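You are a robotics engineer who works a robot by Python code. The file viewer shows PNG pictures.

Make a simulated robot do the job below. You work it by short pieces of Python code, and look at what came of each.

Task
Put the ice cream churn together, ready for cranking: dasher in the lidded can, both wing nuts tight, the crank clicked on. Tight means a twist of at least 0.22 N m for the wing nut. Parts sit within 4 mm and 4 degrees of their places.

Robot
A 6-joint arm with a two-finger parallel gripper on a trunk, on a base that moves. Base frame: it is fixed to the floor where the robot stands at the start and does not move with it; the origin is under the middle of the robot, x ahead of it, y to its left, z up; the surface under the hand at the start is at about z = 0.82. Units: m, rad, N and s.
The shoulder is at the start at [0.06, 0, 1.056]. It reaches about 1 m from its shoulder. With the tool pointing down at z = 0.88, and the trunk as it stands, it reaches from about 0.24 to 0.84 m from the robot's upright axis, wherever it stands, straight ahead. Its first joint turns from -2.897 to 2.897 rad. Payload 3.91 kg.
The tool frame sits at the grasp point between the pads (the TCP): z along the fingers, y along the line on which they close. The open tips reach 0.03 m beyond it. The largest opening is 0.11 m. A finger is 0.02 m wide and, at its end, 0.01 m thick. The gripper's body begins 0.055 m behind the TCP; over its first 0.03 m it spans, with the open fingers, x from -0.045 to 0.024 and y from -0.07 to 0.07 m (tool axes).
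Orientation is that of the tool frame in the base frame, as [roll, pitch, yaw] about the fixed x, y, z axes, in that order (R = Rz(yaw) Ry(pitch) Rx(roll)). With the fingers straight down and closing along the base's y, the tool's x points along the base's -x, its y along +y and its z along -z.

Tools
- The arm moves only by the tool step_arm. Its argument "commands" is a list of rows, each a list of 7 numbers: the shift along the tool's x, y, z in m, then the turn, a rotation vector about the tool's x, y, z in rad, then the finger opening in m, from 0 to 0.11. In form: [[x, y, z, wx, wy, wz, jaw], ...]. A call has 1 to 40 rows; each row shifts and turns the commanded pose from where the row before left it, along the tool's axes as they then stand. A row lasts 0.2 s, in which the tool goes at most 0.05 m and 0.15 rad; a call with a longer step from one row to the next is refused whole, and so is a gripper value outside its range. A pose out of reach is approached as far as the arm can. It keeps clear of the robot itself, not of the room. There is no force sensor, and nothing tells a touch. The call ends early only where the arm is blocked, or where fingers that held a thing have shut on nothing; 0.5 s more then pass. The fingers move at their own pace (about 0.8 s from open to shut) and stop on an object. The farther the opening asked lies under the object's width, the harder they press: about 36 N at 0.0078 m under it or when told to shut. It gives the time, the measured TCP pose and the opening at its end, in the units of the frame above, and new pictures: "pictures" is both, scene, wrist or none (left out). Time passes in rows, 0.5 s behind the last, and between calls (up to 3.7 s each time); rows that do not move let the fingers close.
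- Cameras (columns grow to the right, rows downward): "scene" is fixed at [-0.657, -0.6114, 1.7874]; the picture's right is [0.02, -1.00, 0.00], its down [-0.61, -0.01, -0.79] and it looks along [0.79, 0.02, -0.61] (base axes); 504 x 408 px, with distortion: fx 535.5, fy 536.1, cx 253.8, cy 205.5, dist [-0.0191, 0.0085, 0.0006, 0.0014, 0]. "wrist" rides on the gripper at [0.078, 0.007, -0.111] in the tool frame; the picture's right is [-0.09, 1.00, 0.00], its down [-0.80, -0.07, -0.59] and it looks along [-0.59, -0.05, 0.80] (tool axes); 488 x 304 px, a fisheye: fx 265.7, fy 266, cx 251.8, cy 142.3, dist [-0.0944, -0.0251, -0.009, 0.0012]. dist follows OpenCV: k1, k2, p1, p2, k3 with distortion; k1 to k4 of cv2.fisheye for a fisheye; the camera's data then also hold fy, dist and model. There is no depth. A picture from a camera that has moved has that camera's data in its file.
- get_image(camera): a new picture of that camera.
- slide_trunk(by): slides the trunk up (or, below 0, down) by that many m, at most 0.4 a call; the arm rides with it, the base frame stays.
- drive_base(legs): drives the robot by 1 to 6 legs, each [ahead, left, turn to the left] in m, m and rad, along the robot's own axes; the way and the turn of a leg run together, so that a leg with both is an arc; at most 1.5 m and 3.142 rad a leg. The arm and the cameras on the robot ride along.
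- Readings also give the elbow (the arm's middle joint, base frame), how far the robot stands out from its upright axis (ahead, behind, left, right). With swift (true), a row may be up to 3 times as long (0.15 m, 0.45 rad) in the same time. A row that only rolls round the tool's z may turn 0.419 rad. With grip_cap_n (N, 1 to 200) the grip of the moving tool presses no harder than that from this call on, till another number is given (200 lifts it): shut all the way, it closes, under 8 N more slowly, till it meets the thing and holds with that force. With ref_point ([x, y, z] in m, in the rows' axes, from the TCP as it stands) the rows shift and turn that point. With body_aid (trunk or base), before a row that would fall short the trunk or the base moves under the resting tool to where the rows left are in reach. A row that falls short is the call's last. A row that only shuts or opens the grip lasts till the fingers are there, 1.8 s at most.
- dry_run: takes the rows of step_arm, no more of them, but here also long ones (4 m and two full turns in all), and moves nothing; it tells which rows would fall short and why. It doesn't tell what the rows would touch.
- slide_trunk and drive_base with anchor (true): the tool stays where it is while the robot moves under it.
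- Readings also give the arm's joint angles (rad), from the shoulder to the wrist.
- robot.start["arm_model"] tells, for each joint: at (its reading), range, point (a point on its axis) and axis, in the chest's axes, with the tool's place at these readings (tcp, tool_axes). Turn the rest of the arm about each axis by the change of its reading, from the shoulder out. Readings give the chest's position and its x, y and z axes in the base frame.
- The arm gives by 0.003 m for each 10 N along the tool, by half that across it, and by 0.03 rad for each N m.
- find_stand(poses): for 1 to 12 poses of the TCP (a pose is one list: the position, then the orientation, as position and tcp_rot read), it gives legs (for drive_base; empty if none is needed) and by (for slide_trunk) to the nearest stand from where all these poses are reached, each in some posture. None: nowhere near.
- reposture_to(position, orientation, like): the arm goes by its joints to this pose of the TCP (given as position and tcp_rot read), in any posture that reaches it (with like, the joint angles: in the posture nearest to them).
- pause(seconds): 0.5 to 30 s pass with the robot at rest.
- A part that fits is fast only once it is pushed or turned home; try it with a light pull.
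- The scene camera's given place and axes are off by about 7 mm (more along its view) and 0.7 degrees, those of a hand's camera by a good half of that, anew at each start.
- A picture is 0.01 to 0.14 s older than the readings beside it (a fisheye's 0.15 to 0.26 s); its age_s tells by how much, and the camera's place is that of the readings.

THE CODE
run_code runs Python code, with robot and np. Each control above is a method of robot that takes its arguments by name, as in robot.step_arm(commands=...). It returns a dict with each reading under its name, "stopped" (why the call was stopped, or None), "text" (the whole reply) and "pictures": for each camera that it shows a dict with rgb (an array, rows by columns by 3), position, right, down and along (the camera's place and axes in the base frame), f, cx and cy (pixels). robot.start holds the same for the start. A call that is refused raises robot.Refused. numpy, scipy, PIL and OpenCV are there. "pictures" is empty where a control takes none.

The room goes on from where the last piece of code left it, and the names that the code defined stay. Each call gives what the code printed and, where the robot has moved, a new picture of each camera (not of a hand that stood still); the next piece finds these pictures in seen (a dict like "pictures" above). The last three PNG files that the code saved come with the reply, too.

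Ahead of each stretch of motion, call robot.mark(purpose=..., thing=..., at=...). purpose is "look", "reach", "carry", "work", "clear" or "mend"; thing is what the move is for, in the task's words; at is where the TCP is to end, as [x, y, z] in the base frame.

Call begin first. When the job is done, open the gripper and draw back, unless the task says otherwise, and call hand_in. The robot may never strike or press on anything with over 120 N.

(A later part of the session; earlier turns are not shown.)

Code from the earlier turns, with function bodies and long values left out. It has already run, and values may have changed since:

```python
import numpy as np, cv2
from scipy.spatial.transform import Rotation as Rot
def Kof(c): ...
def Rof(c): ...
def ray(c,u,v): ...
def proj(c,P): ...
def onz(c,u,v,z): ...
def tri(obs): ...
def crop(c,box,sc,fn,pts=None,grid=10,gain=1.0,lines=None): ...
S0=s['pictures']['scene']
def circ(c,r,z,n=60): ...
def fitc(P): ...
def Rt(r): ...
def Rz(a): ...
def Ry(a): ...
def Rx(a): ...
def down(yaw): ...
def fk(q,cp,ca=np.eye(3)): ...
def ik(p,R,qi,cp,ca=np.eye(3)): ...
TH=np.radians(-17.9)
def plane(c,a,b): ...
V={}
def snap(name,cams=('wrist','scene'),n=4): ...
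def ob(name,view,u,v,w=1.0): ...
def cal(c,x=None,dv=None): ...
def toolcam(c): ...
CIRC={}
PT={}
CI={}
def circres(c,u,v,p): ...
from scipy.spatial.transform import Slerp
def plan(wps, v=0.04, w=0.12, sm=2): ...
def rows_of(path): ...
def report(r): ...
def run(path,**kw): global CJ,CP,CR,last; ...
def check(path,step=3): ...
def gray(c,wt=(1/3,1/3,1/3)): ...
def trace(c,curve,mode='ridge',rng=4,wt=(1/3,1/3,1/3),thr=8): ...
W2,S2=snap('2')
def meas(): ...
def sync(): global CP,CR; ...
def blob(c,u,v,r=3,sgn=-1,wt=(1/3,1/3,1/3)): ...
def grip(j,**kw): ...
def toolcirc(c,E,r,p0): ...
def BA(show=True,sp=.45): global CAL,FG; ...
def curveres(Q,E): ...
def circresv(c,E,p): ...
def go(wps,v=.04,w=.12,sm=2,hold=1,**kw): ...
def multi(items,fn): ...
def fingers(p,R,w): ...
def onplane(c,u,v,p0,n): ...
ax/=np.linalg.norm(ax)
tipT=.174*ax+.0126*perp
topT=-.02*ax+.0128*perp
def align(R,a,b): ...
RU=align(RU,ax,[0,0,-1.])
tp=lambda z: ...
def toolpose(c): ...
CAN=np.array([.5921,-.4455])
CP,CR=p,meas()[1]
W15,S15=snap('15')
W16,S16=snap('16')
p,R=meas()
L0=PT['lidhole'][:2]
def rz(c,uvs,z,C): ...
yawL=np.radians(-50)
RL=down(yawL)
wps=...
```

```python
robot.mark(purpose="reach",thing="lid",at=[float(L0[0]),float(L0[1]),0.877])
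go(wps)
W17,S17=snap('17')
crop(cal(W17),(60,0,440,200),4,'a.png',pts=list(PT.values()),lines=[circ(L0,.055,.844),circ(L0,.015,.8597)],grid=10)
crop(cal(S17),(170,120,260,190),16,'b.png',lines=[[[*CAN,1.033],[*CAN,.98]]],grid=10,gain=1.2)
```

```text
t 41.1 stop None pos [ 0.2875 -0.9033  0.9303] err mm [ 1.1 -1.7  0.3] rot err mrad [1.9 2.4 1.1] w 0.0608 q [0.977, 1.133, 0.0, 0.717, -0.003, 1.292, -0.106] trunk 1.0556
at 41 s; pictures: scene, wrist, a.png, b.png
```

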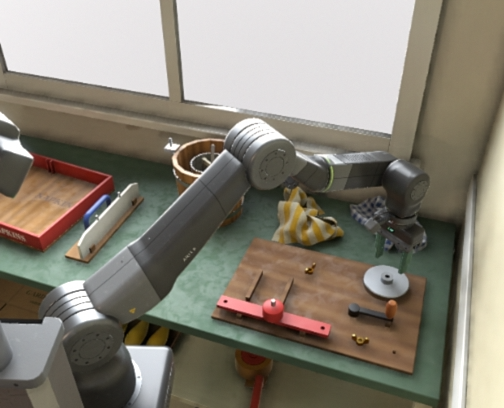

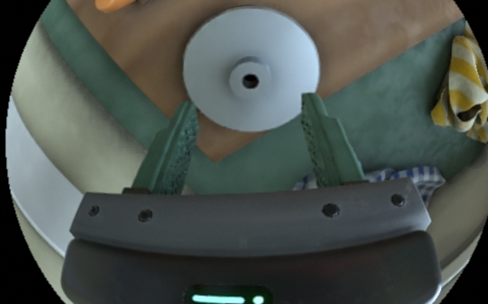

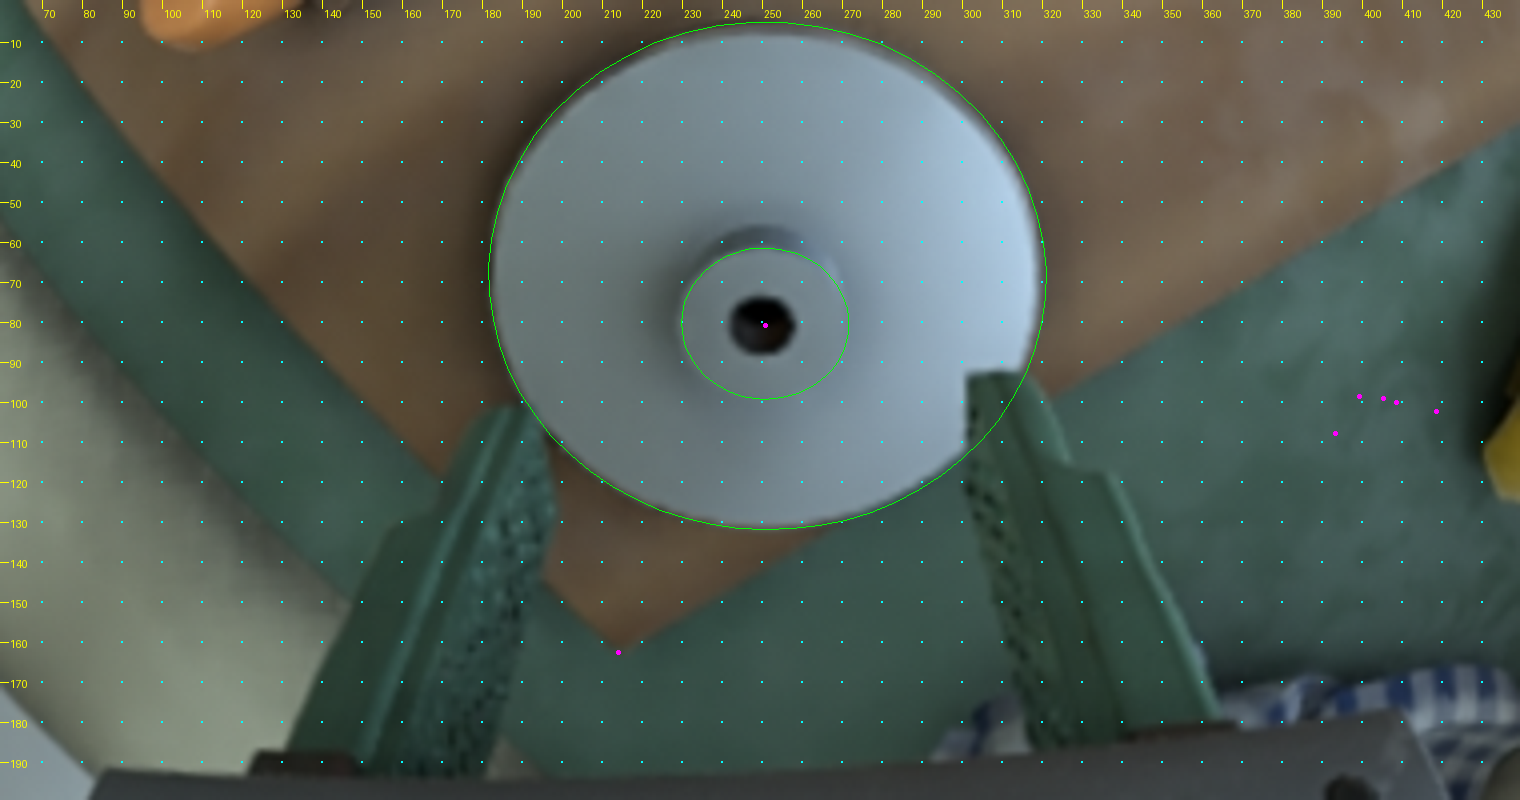

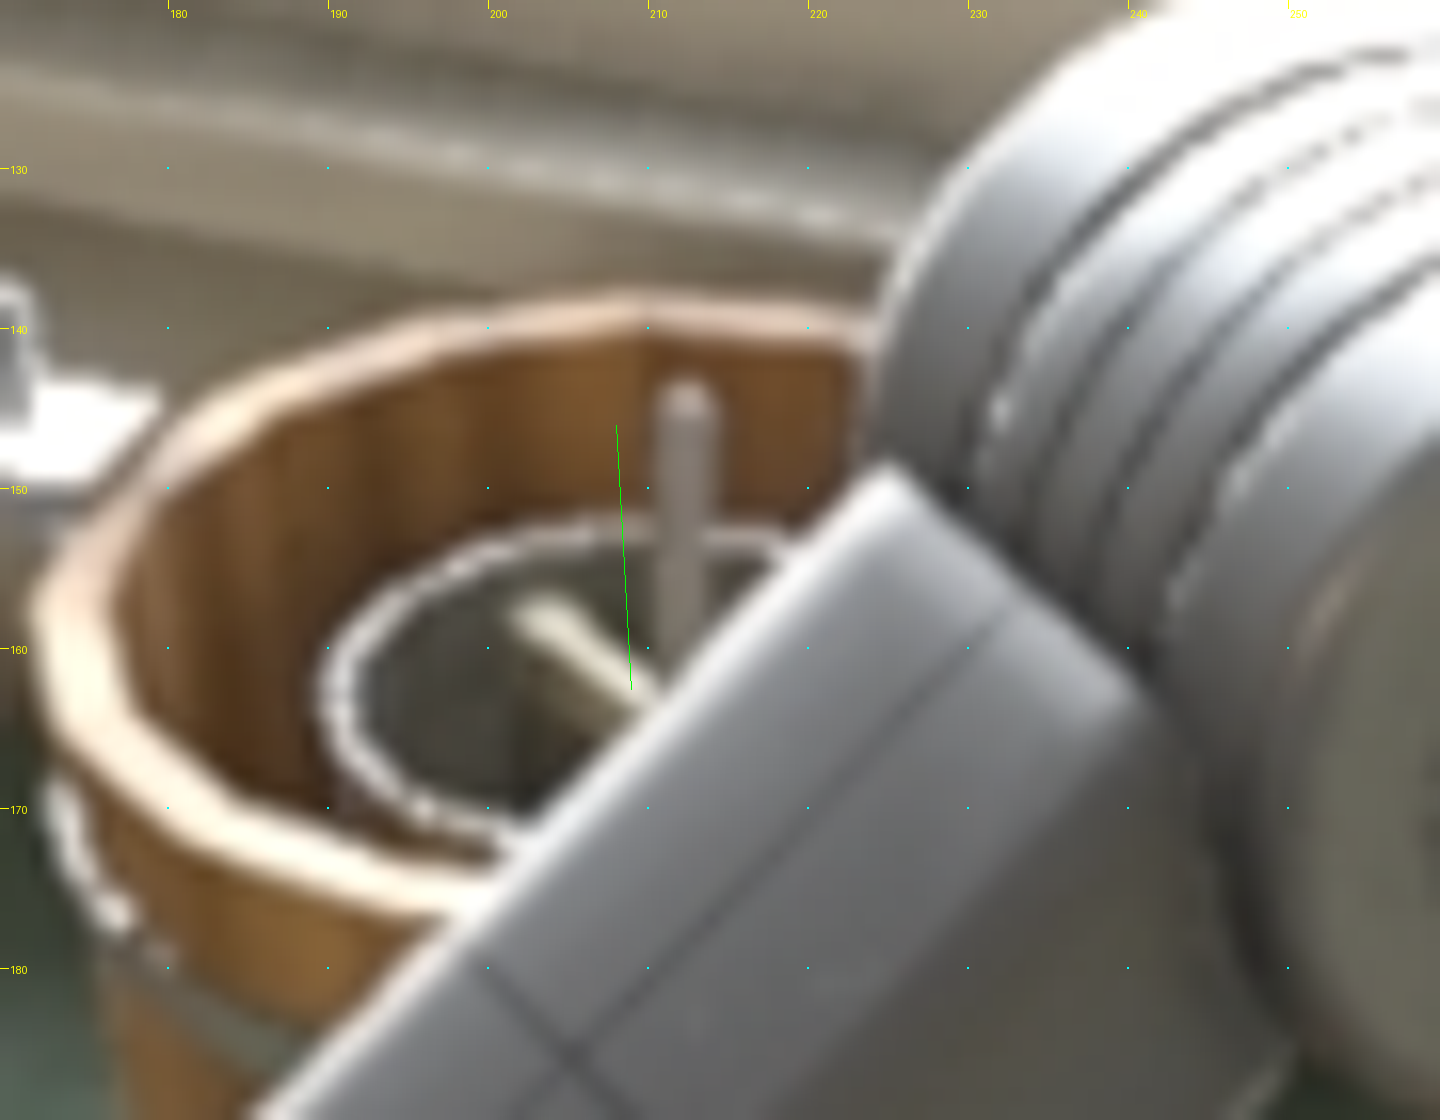

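```python
E=trace(cal(W17),circ(L0,.0058,.8597,25)[:-1],mode='out',rng=3);ce=cv2.fitEllipse(E.astype(np.float32));print(ce)
ob('lidhole','W17',*ce[0]);ob('bFR','W17',214,163,.5)
o=[]
for v in('W17','W2','W4','S0'):
    E=trace(cal(V[v]),circ(L0,.054,.8435,25)[:-1],mode='in',rng=3,wt=(-.3,0,1));
    if v=='W17':E=E[~((E[:,1]>88)&(E[:,1]<120))]
    o+=[(v,*e,.4) for e in E]
CIRC['lid0']=dict(init=[*L0,.844,.054],obs=o)
BA(show=['lidhole','bFR'])
L0=PT['lidhole'][:2];zt=PT['lidhole'][2]
print('hole r',rz(W17,[(241.8,81),(258.3,81)],zt,L0),'hub r',rz(W17,[(229.5,81),(271,81),(250,61.7)],zt,L0),[(z,rz(W17,[(250,55.8)],z,L0)) for z in(.843,.846,.849)])
crop(cal(W17),(215,40,285,110),16,'a.png',grid=10)
```

```text
((250.02102661132812, 80.99494934082031), (14.616043090820312, 16.268117904663086), 90.21588134765625)
lidhole [ 0.2864 -0.9021  0.8591] S0:0.0,-0.1 W0:-0.1,0.2 W2:0.2,0.1 W3:-0.2,-0.4 W4:-0.1,-0.4 W5:-0.2,-0.1 W6:-0.2,0.2 W13:0.2,-0.2 W17:0.1,0.2
bFR [ 0.3155 -1.0103  0.8276] S0:0.5,-0.3 W0:0.0,-0.0 W2:0.4,-0.3 W17:0.0,-0.1
can0 [ 0.3759 -0.6302  0.9775  0.0503] rms S0:0.17 W0:0.17 W1:0.38 W2:0.15 W3:0.24
seat [ 0.5931 -0.4456  0.8559  0.0613] rms W5:0.21 W6:0.47 W7:0.22
can1 [ 0.5919 -0.4455  0.9817  0.0502] rms S11:0.18 W14:0.22 W9:0.53
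lid0 [ 0.2866 -0.9024  0.843   0.0544] rms S0:0.22 W17:0.78 W2:0.36 W4:0.42
tips W0:0.3,-0.5 W0:-0.4,0.1 W0:-0.3,-0.2 W0:-0.5,-0.2 S1:-0.1,-0.2 S1:-0.1,0.1 S2:-0.1,0.3 S2:-0.5,0.5 W10:-0.2,0.2 W10:0.2,0.0 W10:0.2,0.7 W10:0.5,0.7 S10:0.6,-0.1 W11:-0.3,0.4 W11:0.1,0.4
cons [ 0.1  0.1 -0.1  0.3  0.2 -0.3 -0.1  0.   0.4 -0.6 -0.1  0.1 -0.1 -0.2  0.2 -0.   0.1  0.3  0.5 -0.3]
CAL [ 0.0023 -0.0017  0.0063  0.0008 -0.0043 -0.0087 -0.0082 -0.0006  0.0037  0.002  -0.0046 -0.0041] 
sd  [0.0003 0.0005 0.0006 0.0015 0.0015 0.0012 0.0025 0.0026 0.0024 0.0019 0.0019 0.0016] FG [0.0095 0.0005 0.0296] cost 57.076368632177136 425 pt sd [0.0009 0.0006 0.0014]
dv {'W4': [0.2, -0.4, 0.1, 0.5, 0.5, 0.5], 'W5': [-0.4, -0.3, 0.1, 0.7, -1.4, -0.7], 'W6': [0.5, 0.0, -0.7, 0.4, 1.0, 0.5], 'W7': [0.1, 0.4, 0.2, -0.5, -0.0, -0.4], 'W9': [-0.5, -0.3, -0.5, 0.2, -0.5, -0.1]}
hole r [0.006  0.0059] hub r [0.0149 0.015  0.0152] [(0.843, array([0.0146])), (0.846, array([0.0155])), (0.849, array([0.0165]))]
at 41 s; pictures: a.png
```

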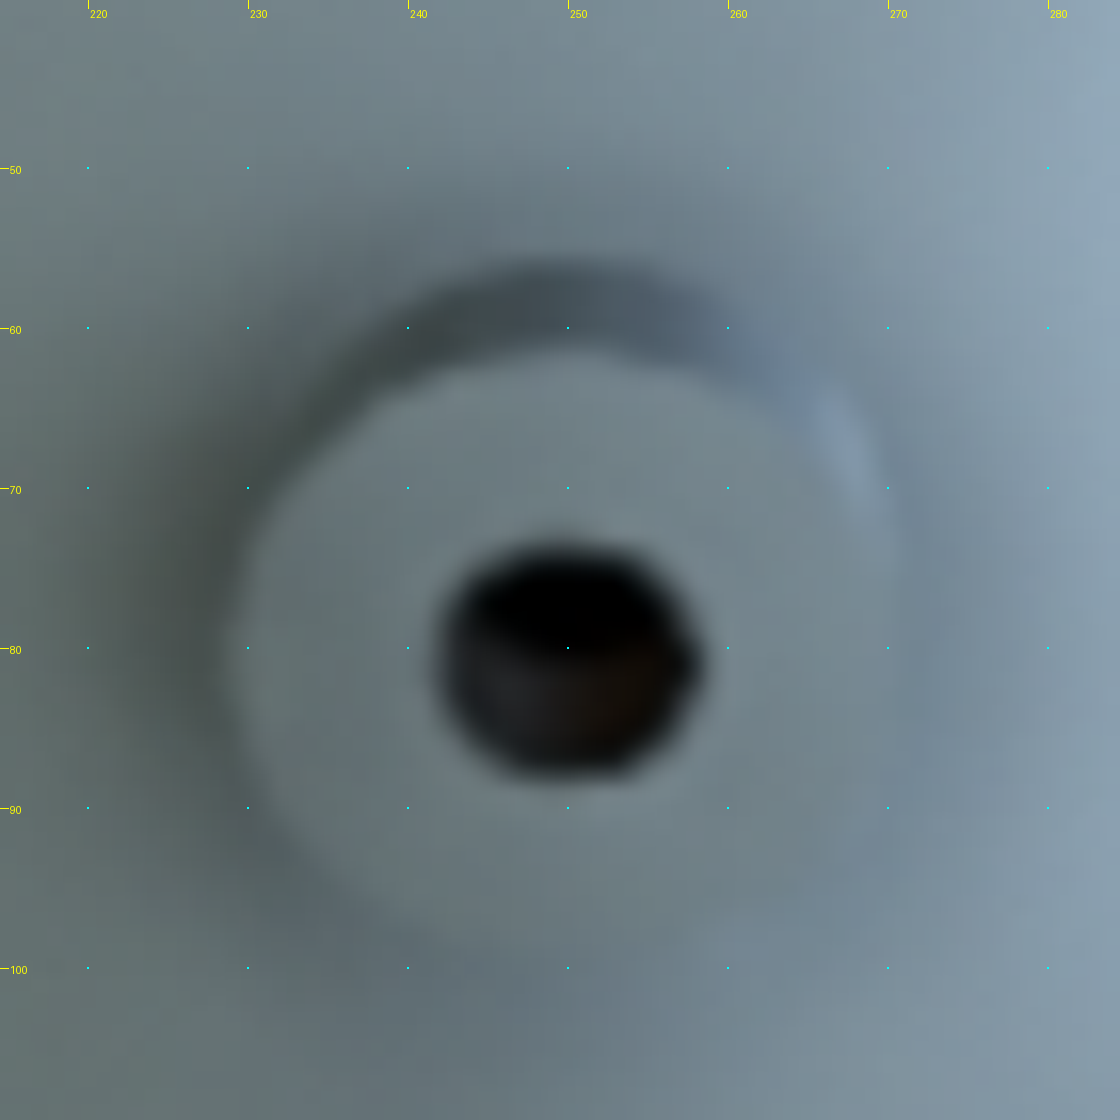

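```python
CP,CR=(toolpose(W17)[0]+meas()[0])/2,meas()[1]
go([([*L0,.897],RL,.05),([*L0,.877],RL,.046,.012)],v=.02,hold=0)
grip(.018)
W18,S18=snap('18');p,R=meas();print(p,R.T@(PT['lidhole']-p))
tc=cal(toolcam(W18))
E=trace(tc,circ([0,0],.006,.0177,25)[:-1],mode='out',rng=4);ce=cv2.fitEllipse(E.astype(np.float32));print(ce)
lidT=onz(tc,*ce[0],p[2]-zt);print(lidT)
crop(tc,(130,0,370,200),6,'a.png',lines=[circ(lidT,.015,lidT[2]),circ(lidT,.0544,lidT[2]+.016)])
```

```text
t 42.9 stop None pos [ 0.2868 -0.9018  0.8789] err mm [0.4 0.3 1.9] rot err mrad [-1.   1.2 -2.9] w 0.0449 q [0.977, 1.194, 0.0, 0.742, -0.002, 1.203, -0.099] trunk 1.0556
t 43.7 stop None pos [ 0.2866 -0.9018  0.8788] err mm [0.2 0.3 1.8] rot err mrad [ 0.5  2.5 -2.9] w 0.0279 q [0.977, 1.196, 0.0, 0.742, -0.003, 1.204, -0.099] trunk 1.0556
[ 0.2866 -0.9022  0.8789] [ 0.0001 -0.0001  0.0198]
((247.56182861328125, 119.66584777832031), (18.373809814453125, 21.696847915649414), 89.72850799560547)
[-0.0007 -0.0001  0.0198]
at 44 s; pictures: scene, wrist, a.png
```

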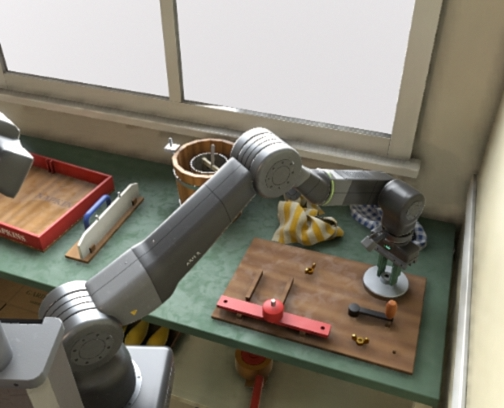

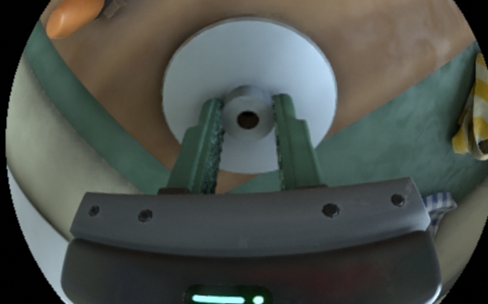

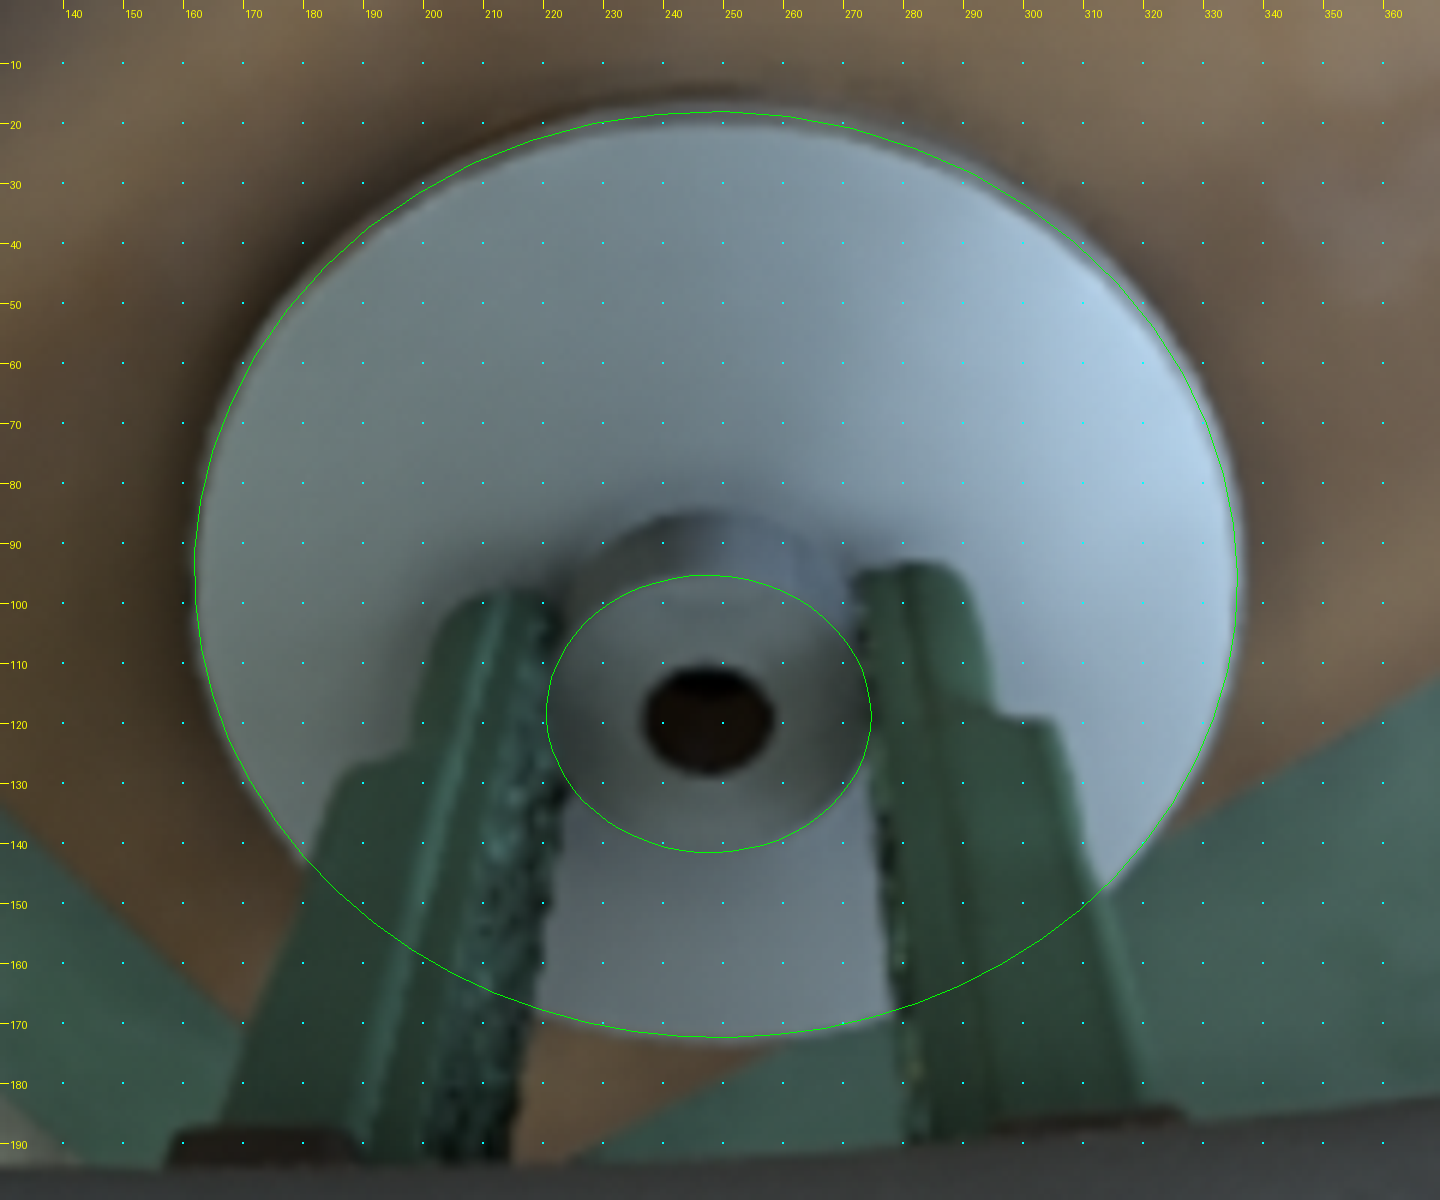

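```python
print(tri([(cal(S17),212.4,144.1),(cal(W16),251.3,187)]))
robot.mark(purpose="carry",thing="lid",at=[0.592,-0.4455,1.02])
sync();RL2=down(TH-.1)
go([(CP+[0,0,.035],None,None,.018),([.42,-.74,1.10],down(-.6),None),([.548,-.537,1.115],RL2,None)])
W19,S19=snap('19')
crop(cal(W19),(60,0,488,200),3,'a.png',pts=list(PT.values()),lines=[circ(CAN,.0502,.9816)],grid=20)
crop(cal(W19),(320,50,420,150),13,'b.png',grid=10,gain=1.3)
crop(cal(S19),(170,100,280,190),13,'c.png',grid=10,gain=1.2)
```

```text
(array([ 0.6004, -0.4568,  1.0342]), [array([0. , 0.1]), array([0.3, 0.5])])
t 47.9 stop None pos [ 0.5483 -0.5348  1.1146] err mm [ 0.3  2.2 -0.4] rot err mrad [-4.6  0.9  0.8] w 0.0279 q [0.297, 0.836, 0.0, 0.766, -0.005, 1.538, 0.115] trunk 1.0546
at 48 s; pictures: scene, wrist, a.png, b.png, c.png
```

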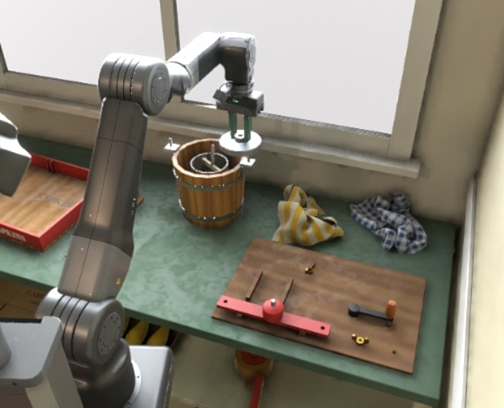

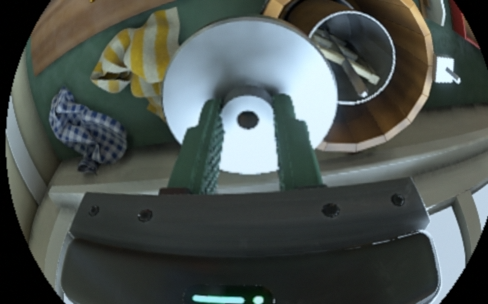

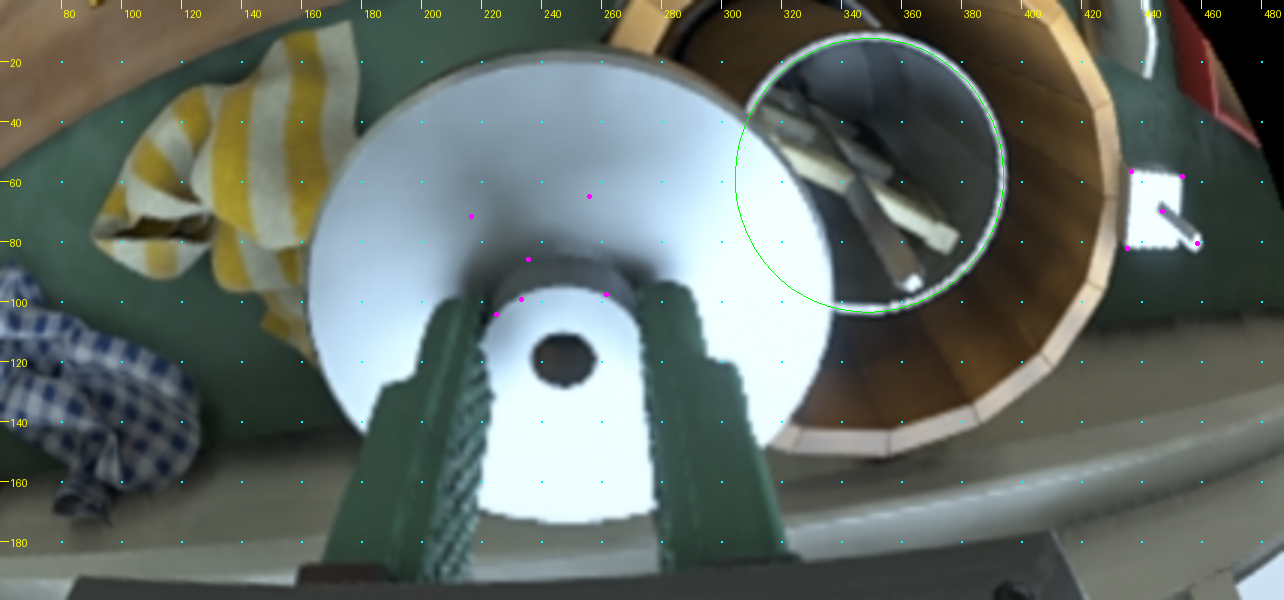

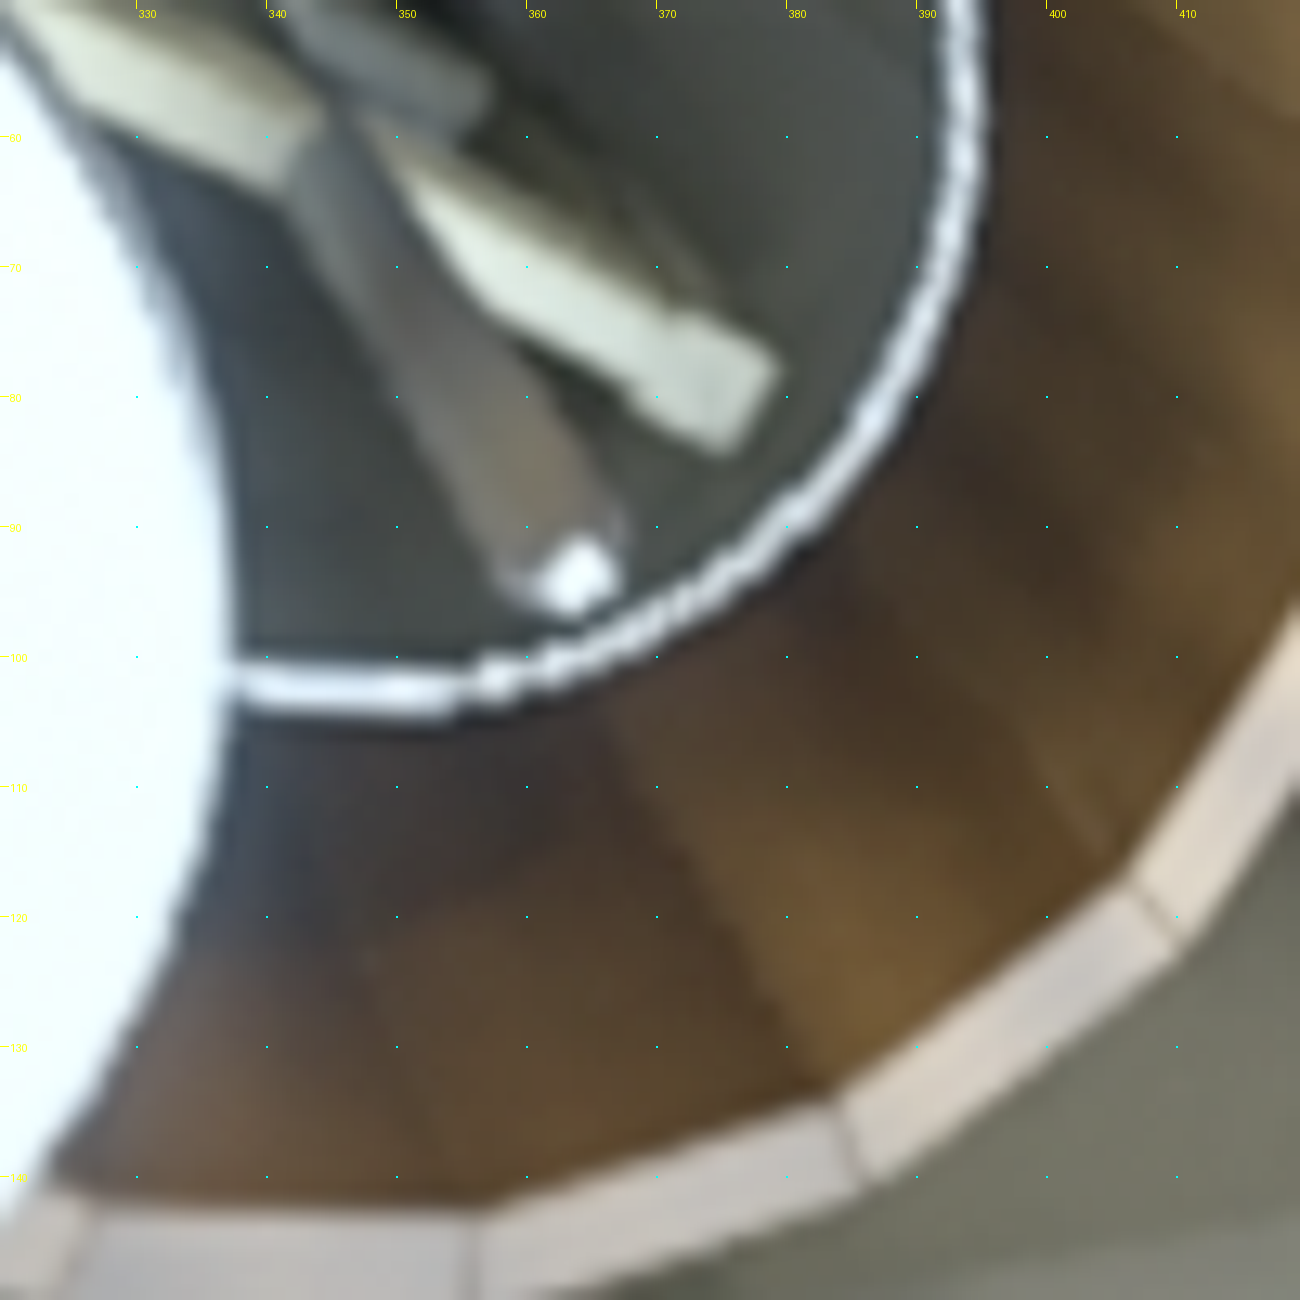

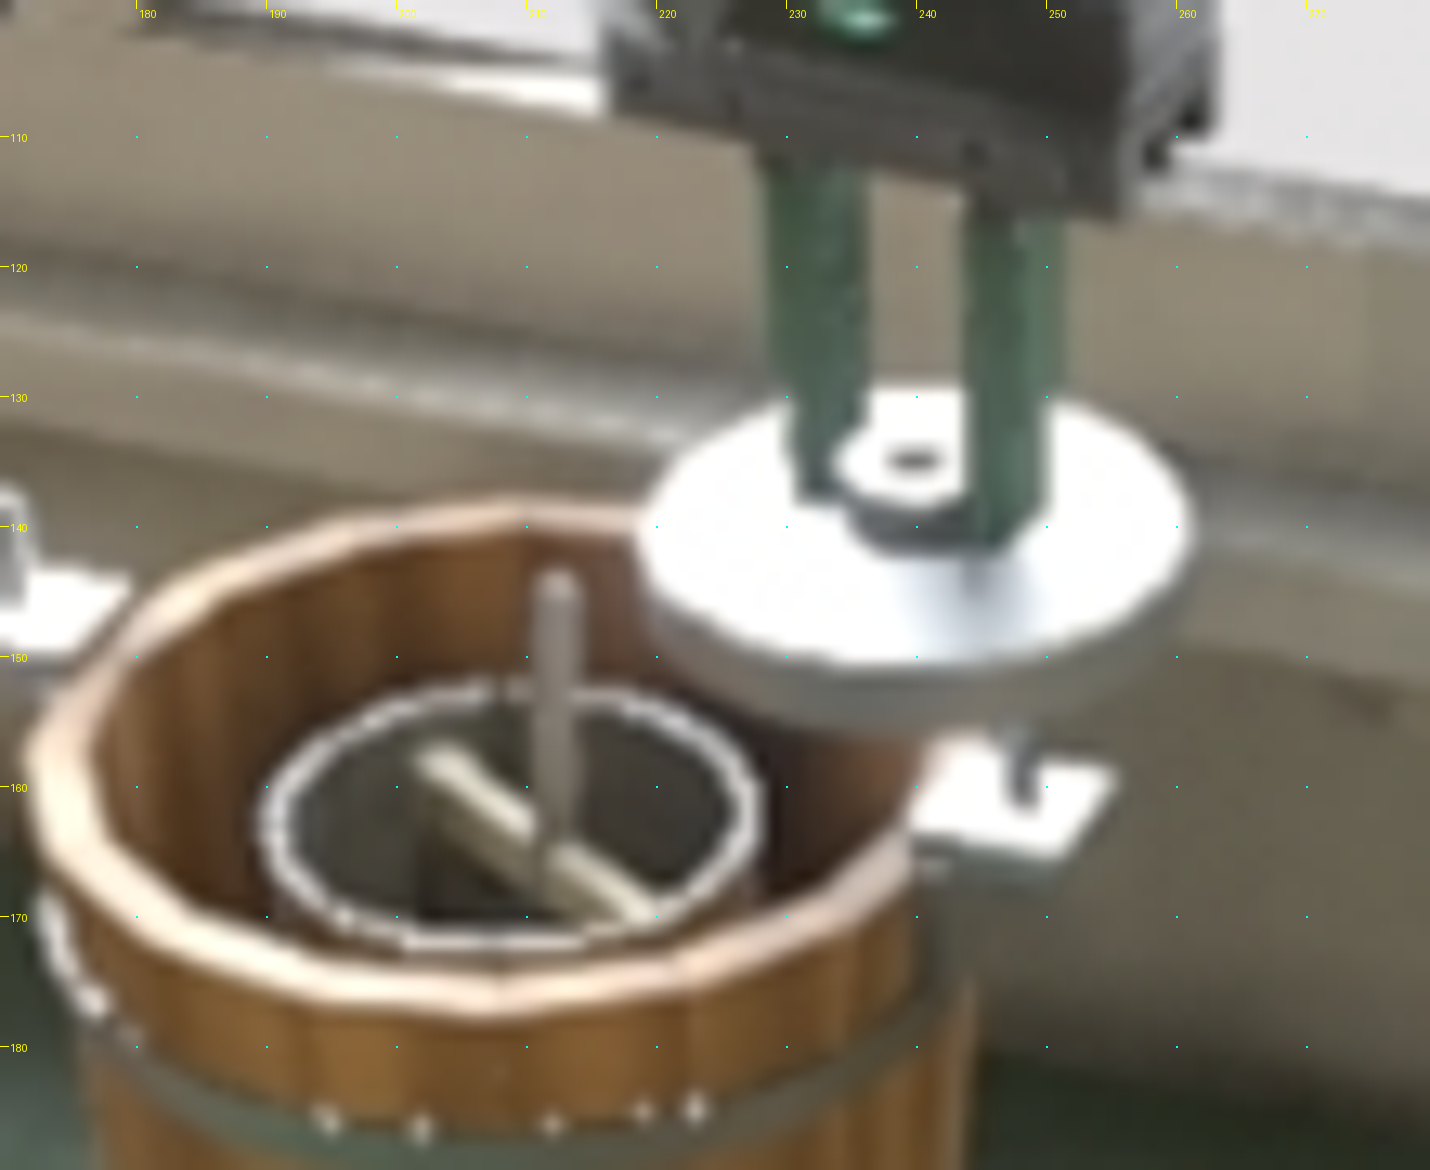

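```python
ob('dtop1','W19',363.9,93.9);ob('dtop1','S17',212.4,144.1,.7);ob('dtop1','W16',251.3,186.7,.5)
E=trace(cal(W19),circ(CAN,.0502,.9816,31)[:-1],rng=3);E=E[~((E[:,0]<342)&(E[:,1]>28))];CIRC['can1']['obs']+=[('W19',*e,.6) for e in E]
E=trace(cal(W16),circ(CAN,.0502,.9816,31)[:-1],rng=3.5);E=E[E[:,1]<100];CIRC['can1']['obs']+=[('W16',*e,.5) for e in E]
print(blob(W19,458,81,2,1));ob('studL','W19',*blob(W19,458,81,2,1),.6)
BA(show=['dtop1','studL','studR'])
tc=cal(toolcam(W19))
E=trace(tc,circ([0,0],.006,.019,25)[:-1],mode='out',rng=4);ce=cv2.fitEllipse(E.astype(np.float32));print(ce)
p,R=toolpose(W19);print(p,meas()[0]);h=tri([(cal(W19),*ce[0]),(cal(S19),*blob(S19,239.8,135,2))]);print(h,R.T@(h[0]-p))
```

```text
(np.float64(458.05), np.float64(80.95))
studL [ 0.6299 -0.3357  1.0361] S2:0.0,-0.2 W2:0.0,-0.4 W5:-0.1,-0.3 W6:0.2,-0.4 W7:-0.1,0.2 W14:-0.2,-0.2 W19:0.4,-0.5
studR [ 0.5564 -0.5554  1.036 ] S1:-0.0,0.0 W6:-0.4,0.1 W7:-0.5,0.7 W13:-0.1,-0.2 W14:0.1,-0.2
dtop1 [ 0.601  -0.4571  1.0336] W19:-0.0,-0.0 S17:0.2,0.3 W16:0.1,0.1
can0 [ 0.3756 -0.6301  0.9781  0.0502] rms S0:0.17 W0:0.18 W1:0.42 W2:0.16 W3:0.24
seat [ 0.593  -0.4457  0.8564  0.0612] rms W5:0.21 W6:0.47 W7:0.22
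can1 [ 0.5914 -0.4454  0.9822  0.0501] rms S11:0.15 W14:0.20 W16:0.12 W19:0.13 W9:0.53
lid0 [ 0.2865 -0.9023  0.8433  0.0544] rms S0:0.22 W17:0.78 W2:0.36 W4:0.43
tips W0:0.4,-0.5 W0:-0.4,0.1 W0:-0.4,-0.2 W0:-0.5,-0.2 S1:-0.1,-0.1 S1:-0.1,0.1 S2:-0.1,0.3 S2:-0.5,0.5 W10:-0.2,0.2 W10:0.2,0.0 W10:0.2,0.7 W10:0.6,0.7 S10:0.6,-0.1 W11:-0.3,0.4 W11:0.1,0.4
cons [ 0.1  0.1 -0.1  0.3  0.2 -0.4 -0.1  0.   0.4 -0.6 -0.1  0.2 -0.1 -0.1  0.2 -0.   0.1  0.3  0.5 -0.5]
CAL [ 0.0023 -0.0017  0.006   0.0002 -0.0043 -0.0085 -0.0082 -0.0006  0.004   0.0022 -0.0046 -0.0042] 
sd  [0.0003 0.0004 0.0006 0.0015 0.0014 0.0012 0.0025 0.0026 0.0024 0.0019 0.0019 0.0016] FG [0.0095 0.0005 0.0295] cost 59.50321954042009 467 pt sd [0.0009 0.0006 0.0014]
dv {'W4': [0.2, -0.4, 0.1, 0.5, 0.5, 0.5], 'W5': [-0.5, -0.4, 0.1, 0.7, -1.5, -0.7], 'W6': [0.4, -0.0, -0.7, 0.5, 0.9, 0.5], 'W7': [-0.0, 0.4, 0.2, -0.5, -0.1, -0.3], 'W9': [-0.6, -0.4, -0.6, 0.2, -0.5, -0.1]}
((247.4329071044922, 119.52996063232422), (18.119281768798828, 21.42591667175293), 91.76752471923828)
[ 0.5471 -0.5356  1.1136] [ 0.5476 -0.5353  1.114 ]
(array([ 0.5462, -0.535 ,  1.0961]), [array([ 0.4, -0.5]), array([ 0.1, -0.1])]) [0.001  0.0002 0.0175]
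at 48 s; pictures: none, as the robot has not moved
```

```python
lidT=np.array([-.0002,0,.019]);D1=PT['dtop1'];CAN=CI['can1'][:2];TUB=((PT['studL']+PT['studR'])/2)[:2]
def vsync(c):
    global CP,CR
    m=meas();CP,CR=(toolpose(c)[0]*2+m[0])/3,m[1]
vsync(W19)
go([([D1[0],D1[1],1.102],RL2,None,.025),([D1[0],D1[1],1.079],RL2,None,.012)])
W20,S20=snap('20');print(meas()[0])
crop(cal(W20),(60,0,440,200),4,'a.png',pts=list(PT.values()),lines=[circ(CAN,.0502,.9816)],grid=20)
crop(cal(S20),(160,100,270,190),13,'c.png',grid=10,gain=1.2,lines=[[D1,D1+[0,0,.0264]]])
```

```text
t 49.9 stop None pos [ 0.6014 -0.4579  1.0795] err mm [ 0.4 -0.8  0.5] rot err mrad [ 4.2 -1.8  0.8] w 0.0279 q [0.168, 0.923, 0.0, 0.7, 0.003, 1.515, 0.244] trunk 1.0546
[ 0.601  -0.4581  1.0794]
at 50 s; pictures: scene, wrist, a.png, c.png
```

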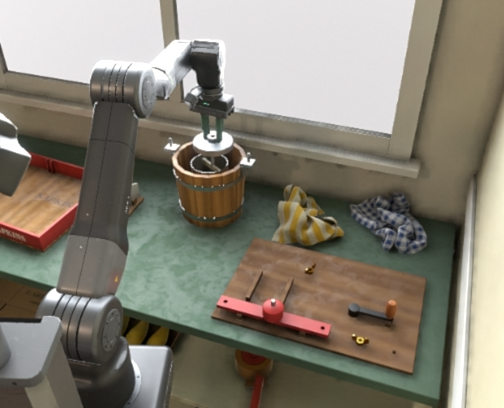

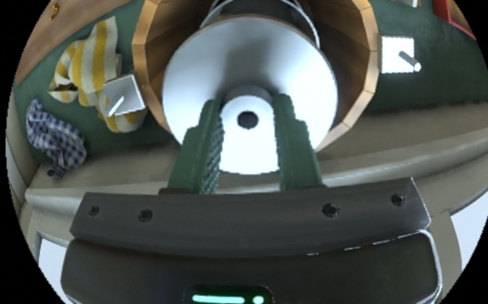

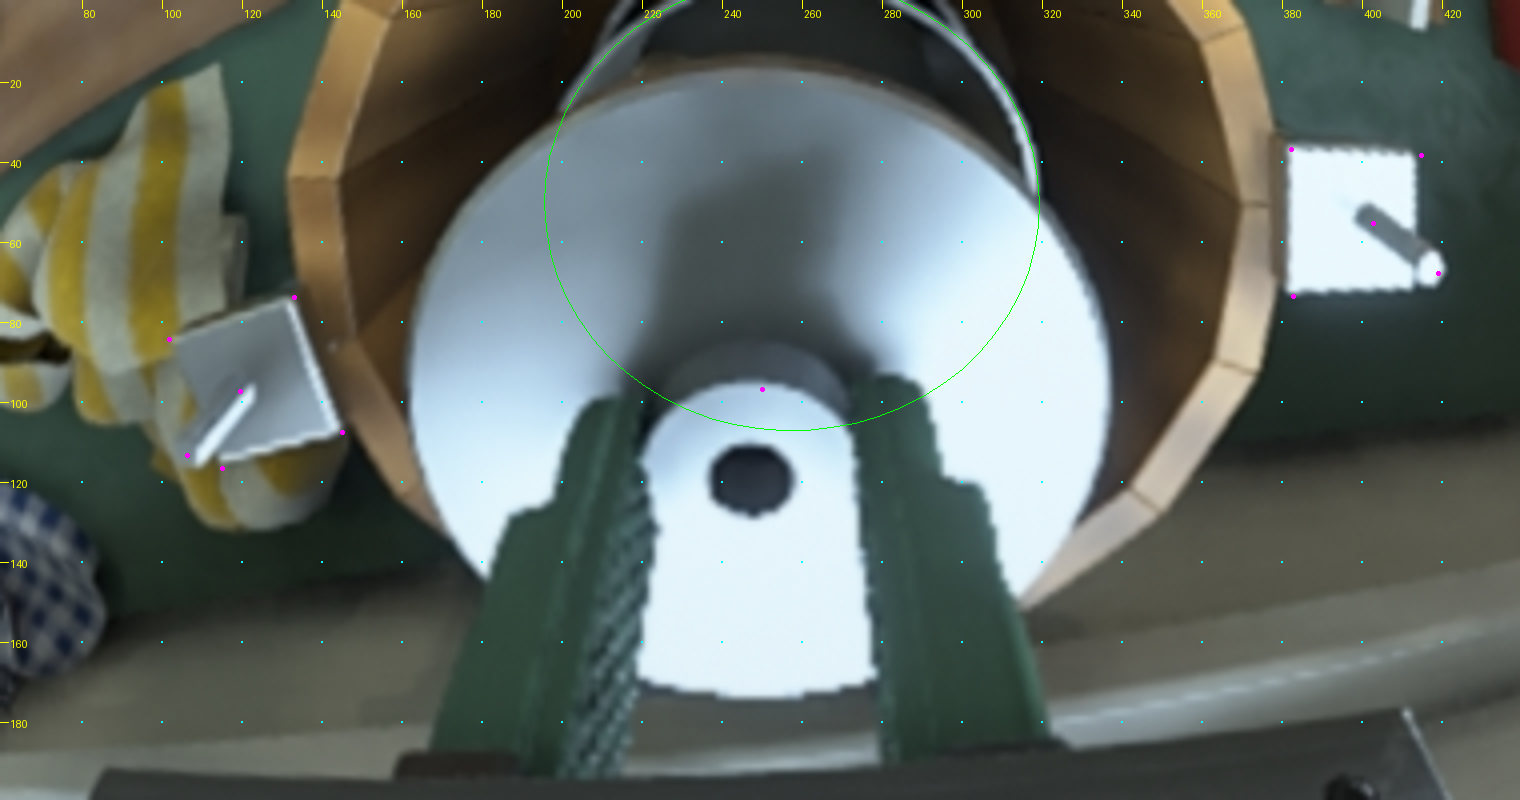

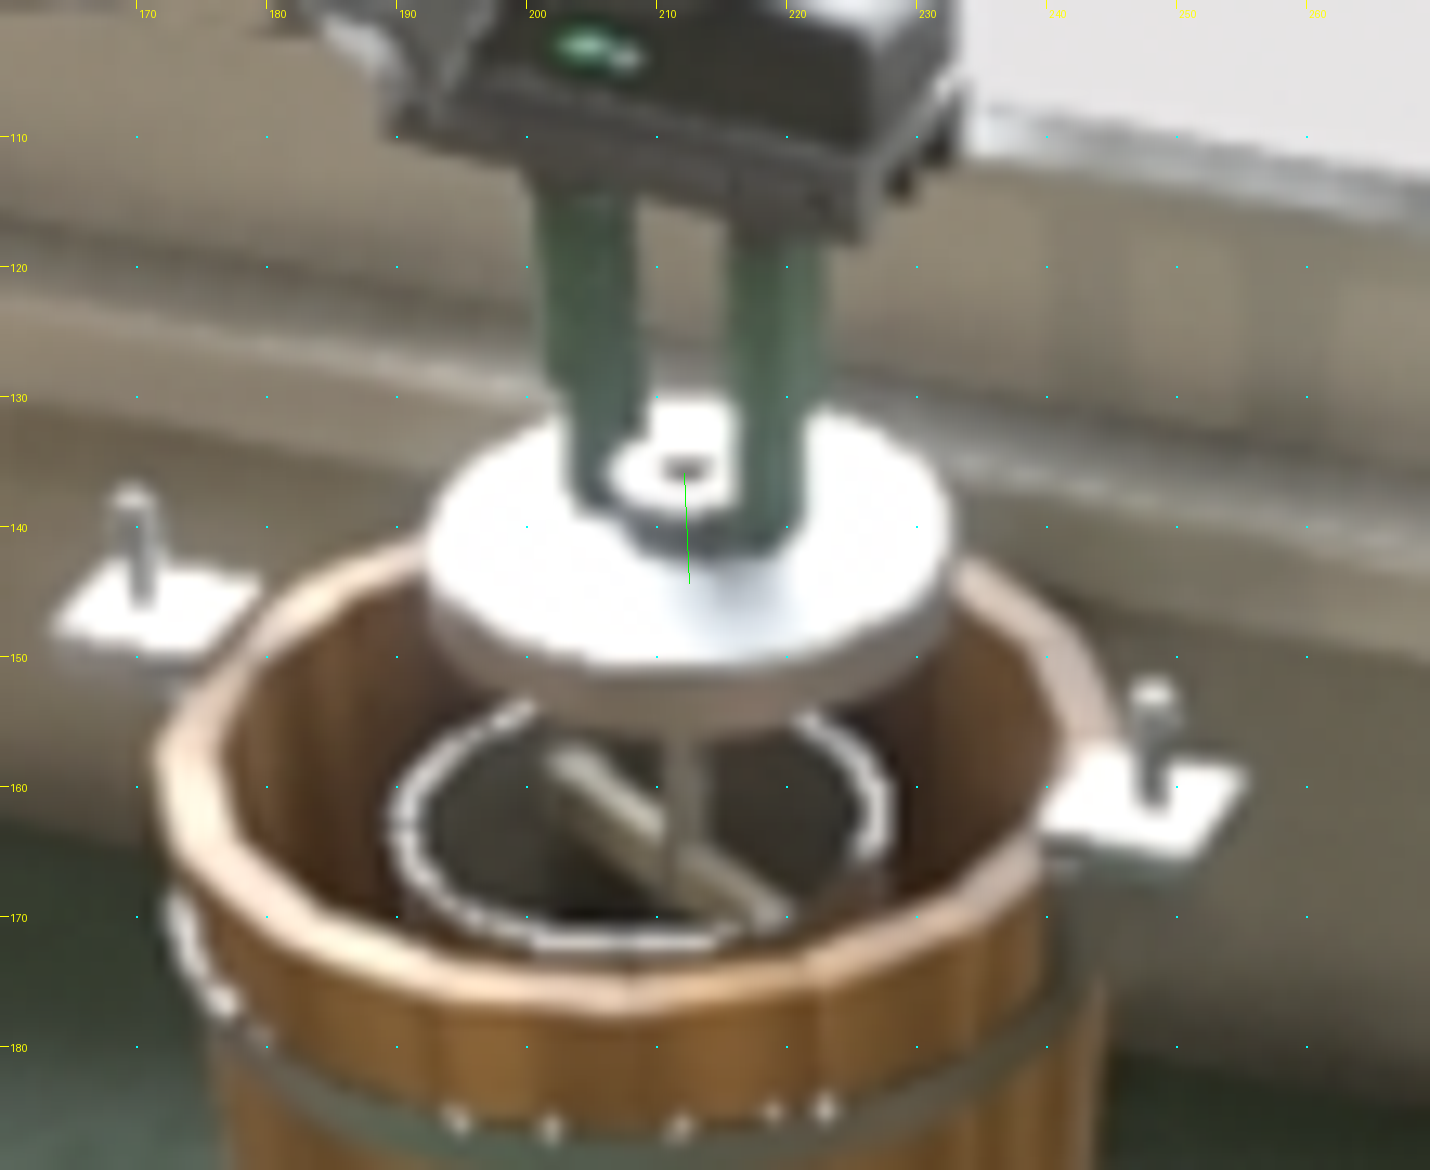

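```python
go([([D1[0]-.0012,D1[1]+.0012,1.054],RL2,None,.007)],sm=1)
W21,S21=snap('21');print(meas()[0])
crop(cal(W21),(140,0,360,200),6,'a.png',pts=[D1],lines=[circ(CAN,.0502,.9816)],grid=20)
```

```text
t 51.4 stop None pos [ 0.6016 -0.4564  1.0544] err mm [ 1.8 -0.5  0.4] rot err mrad [ 3.3 -1.4  0.8] w 0.0279 q [0.166, 0.937, 0.0, 0.744, 0.003, 1.457, 0.246] trunk 1.0546
[ 0.6014 -0.4574  1.0545]
at 51 s; pictures: scene, wrist, a.png
```

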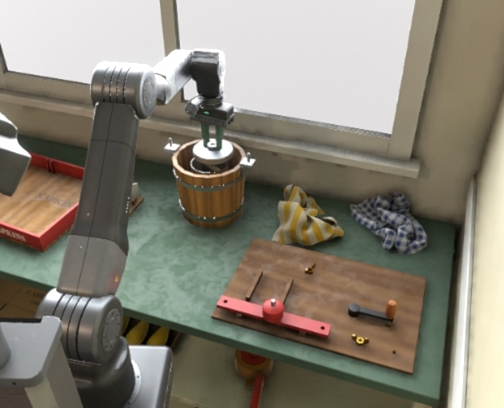

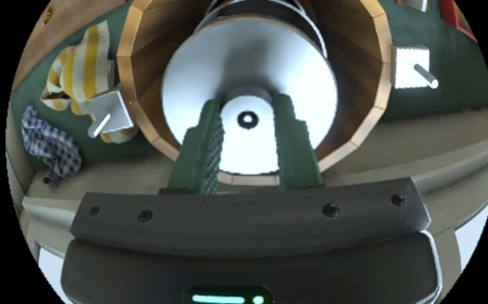

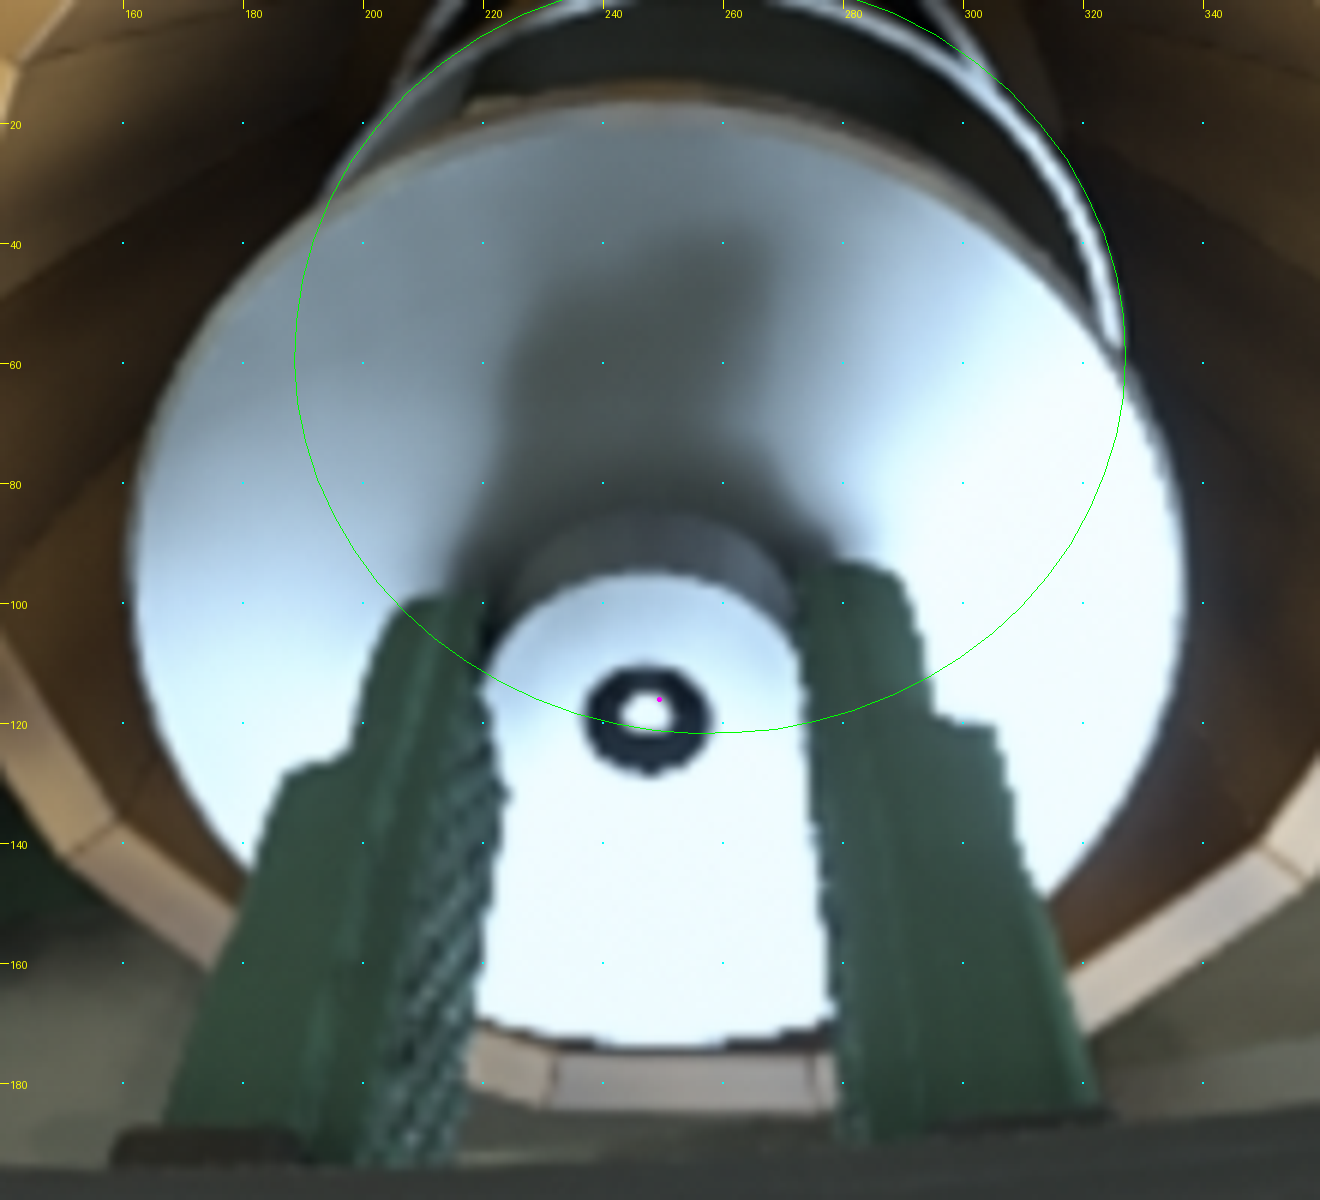

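```python
go([([CAN[0],CAN[1],1.041],RL2,None,.007),([CAN[0],CAN[1],1.037],RL2,None,.005)],sm=1)
W22,S22=snap('22');print(meas()[0])
tc=cal(toolcam(W22));p,R=meas()
E=trace(cal(W22),circ(CAN,.0501,.9822,61)[:-1],rng=3);print(E[E[:,1]<40])
crop(cal(W22),(140,0,360,200),6,'a.png',lines=[circ(CAN,.0501,.9822)],grid=20)
crop(cal(S22),(160,100,270,190),13,'c.png',grid=10,gain=1.2)
```

```text
t 52.7 stop None pos [ 0.5929 -0.4458  1.0371] err mm [ 1.5 -0.4  0.1] rot err mrad [ 3.3 -1.4  0.8] w 0.0279 q [0.152, 0.92, 0.0, 0.826, 0.003, 1.391, 0.26] trunk 1.0546
[ 0.5926 -0.4459  1.037 ]
[[303.3909  39.6611]
 [296.6923  35.2022]
 [289.6138  31.3363]
 [283.8315  24.7599]
 [275.8916  21.5984]
 [267.4581  19.7836]
 [258.9465  18.3978]
 [250.3203  17.9368]
 [241.6825  18.0078]
 [233.0995  18.909 ]
 [224.6737  20.6281]
 [216.4223  22.9582]
 [208.4749  26.0692]
 [201.4476  30.6532]]
at 53 s; pictures: scene, wrist, a.png, c.png
```

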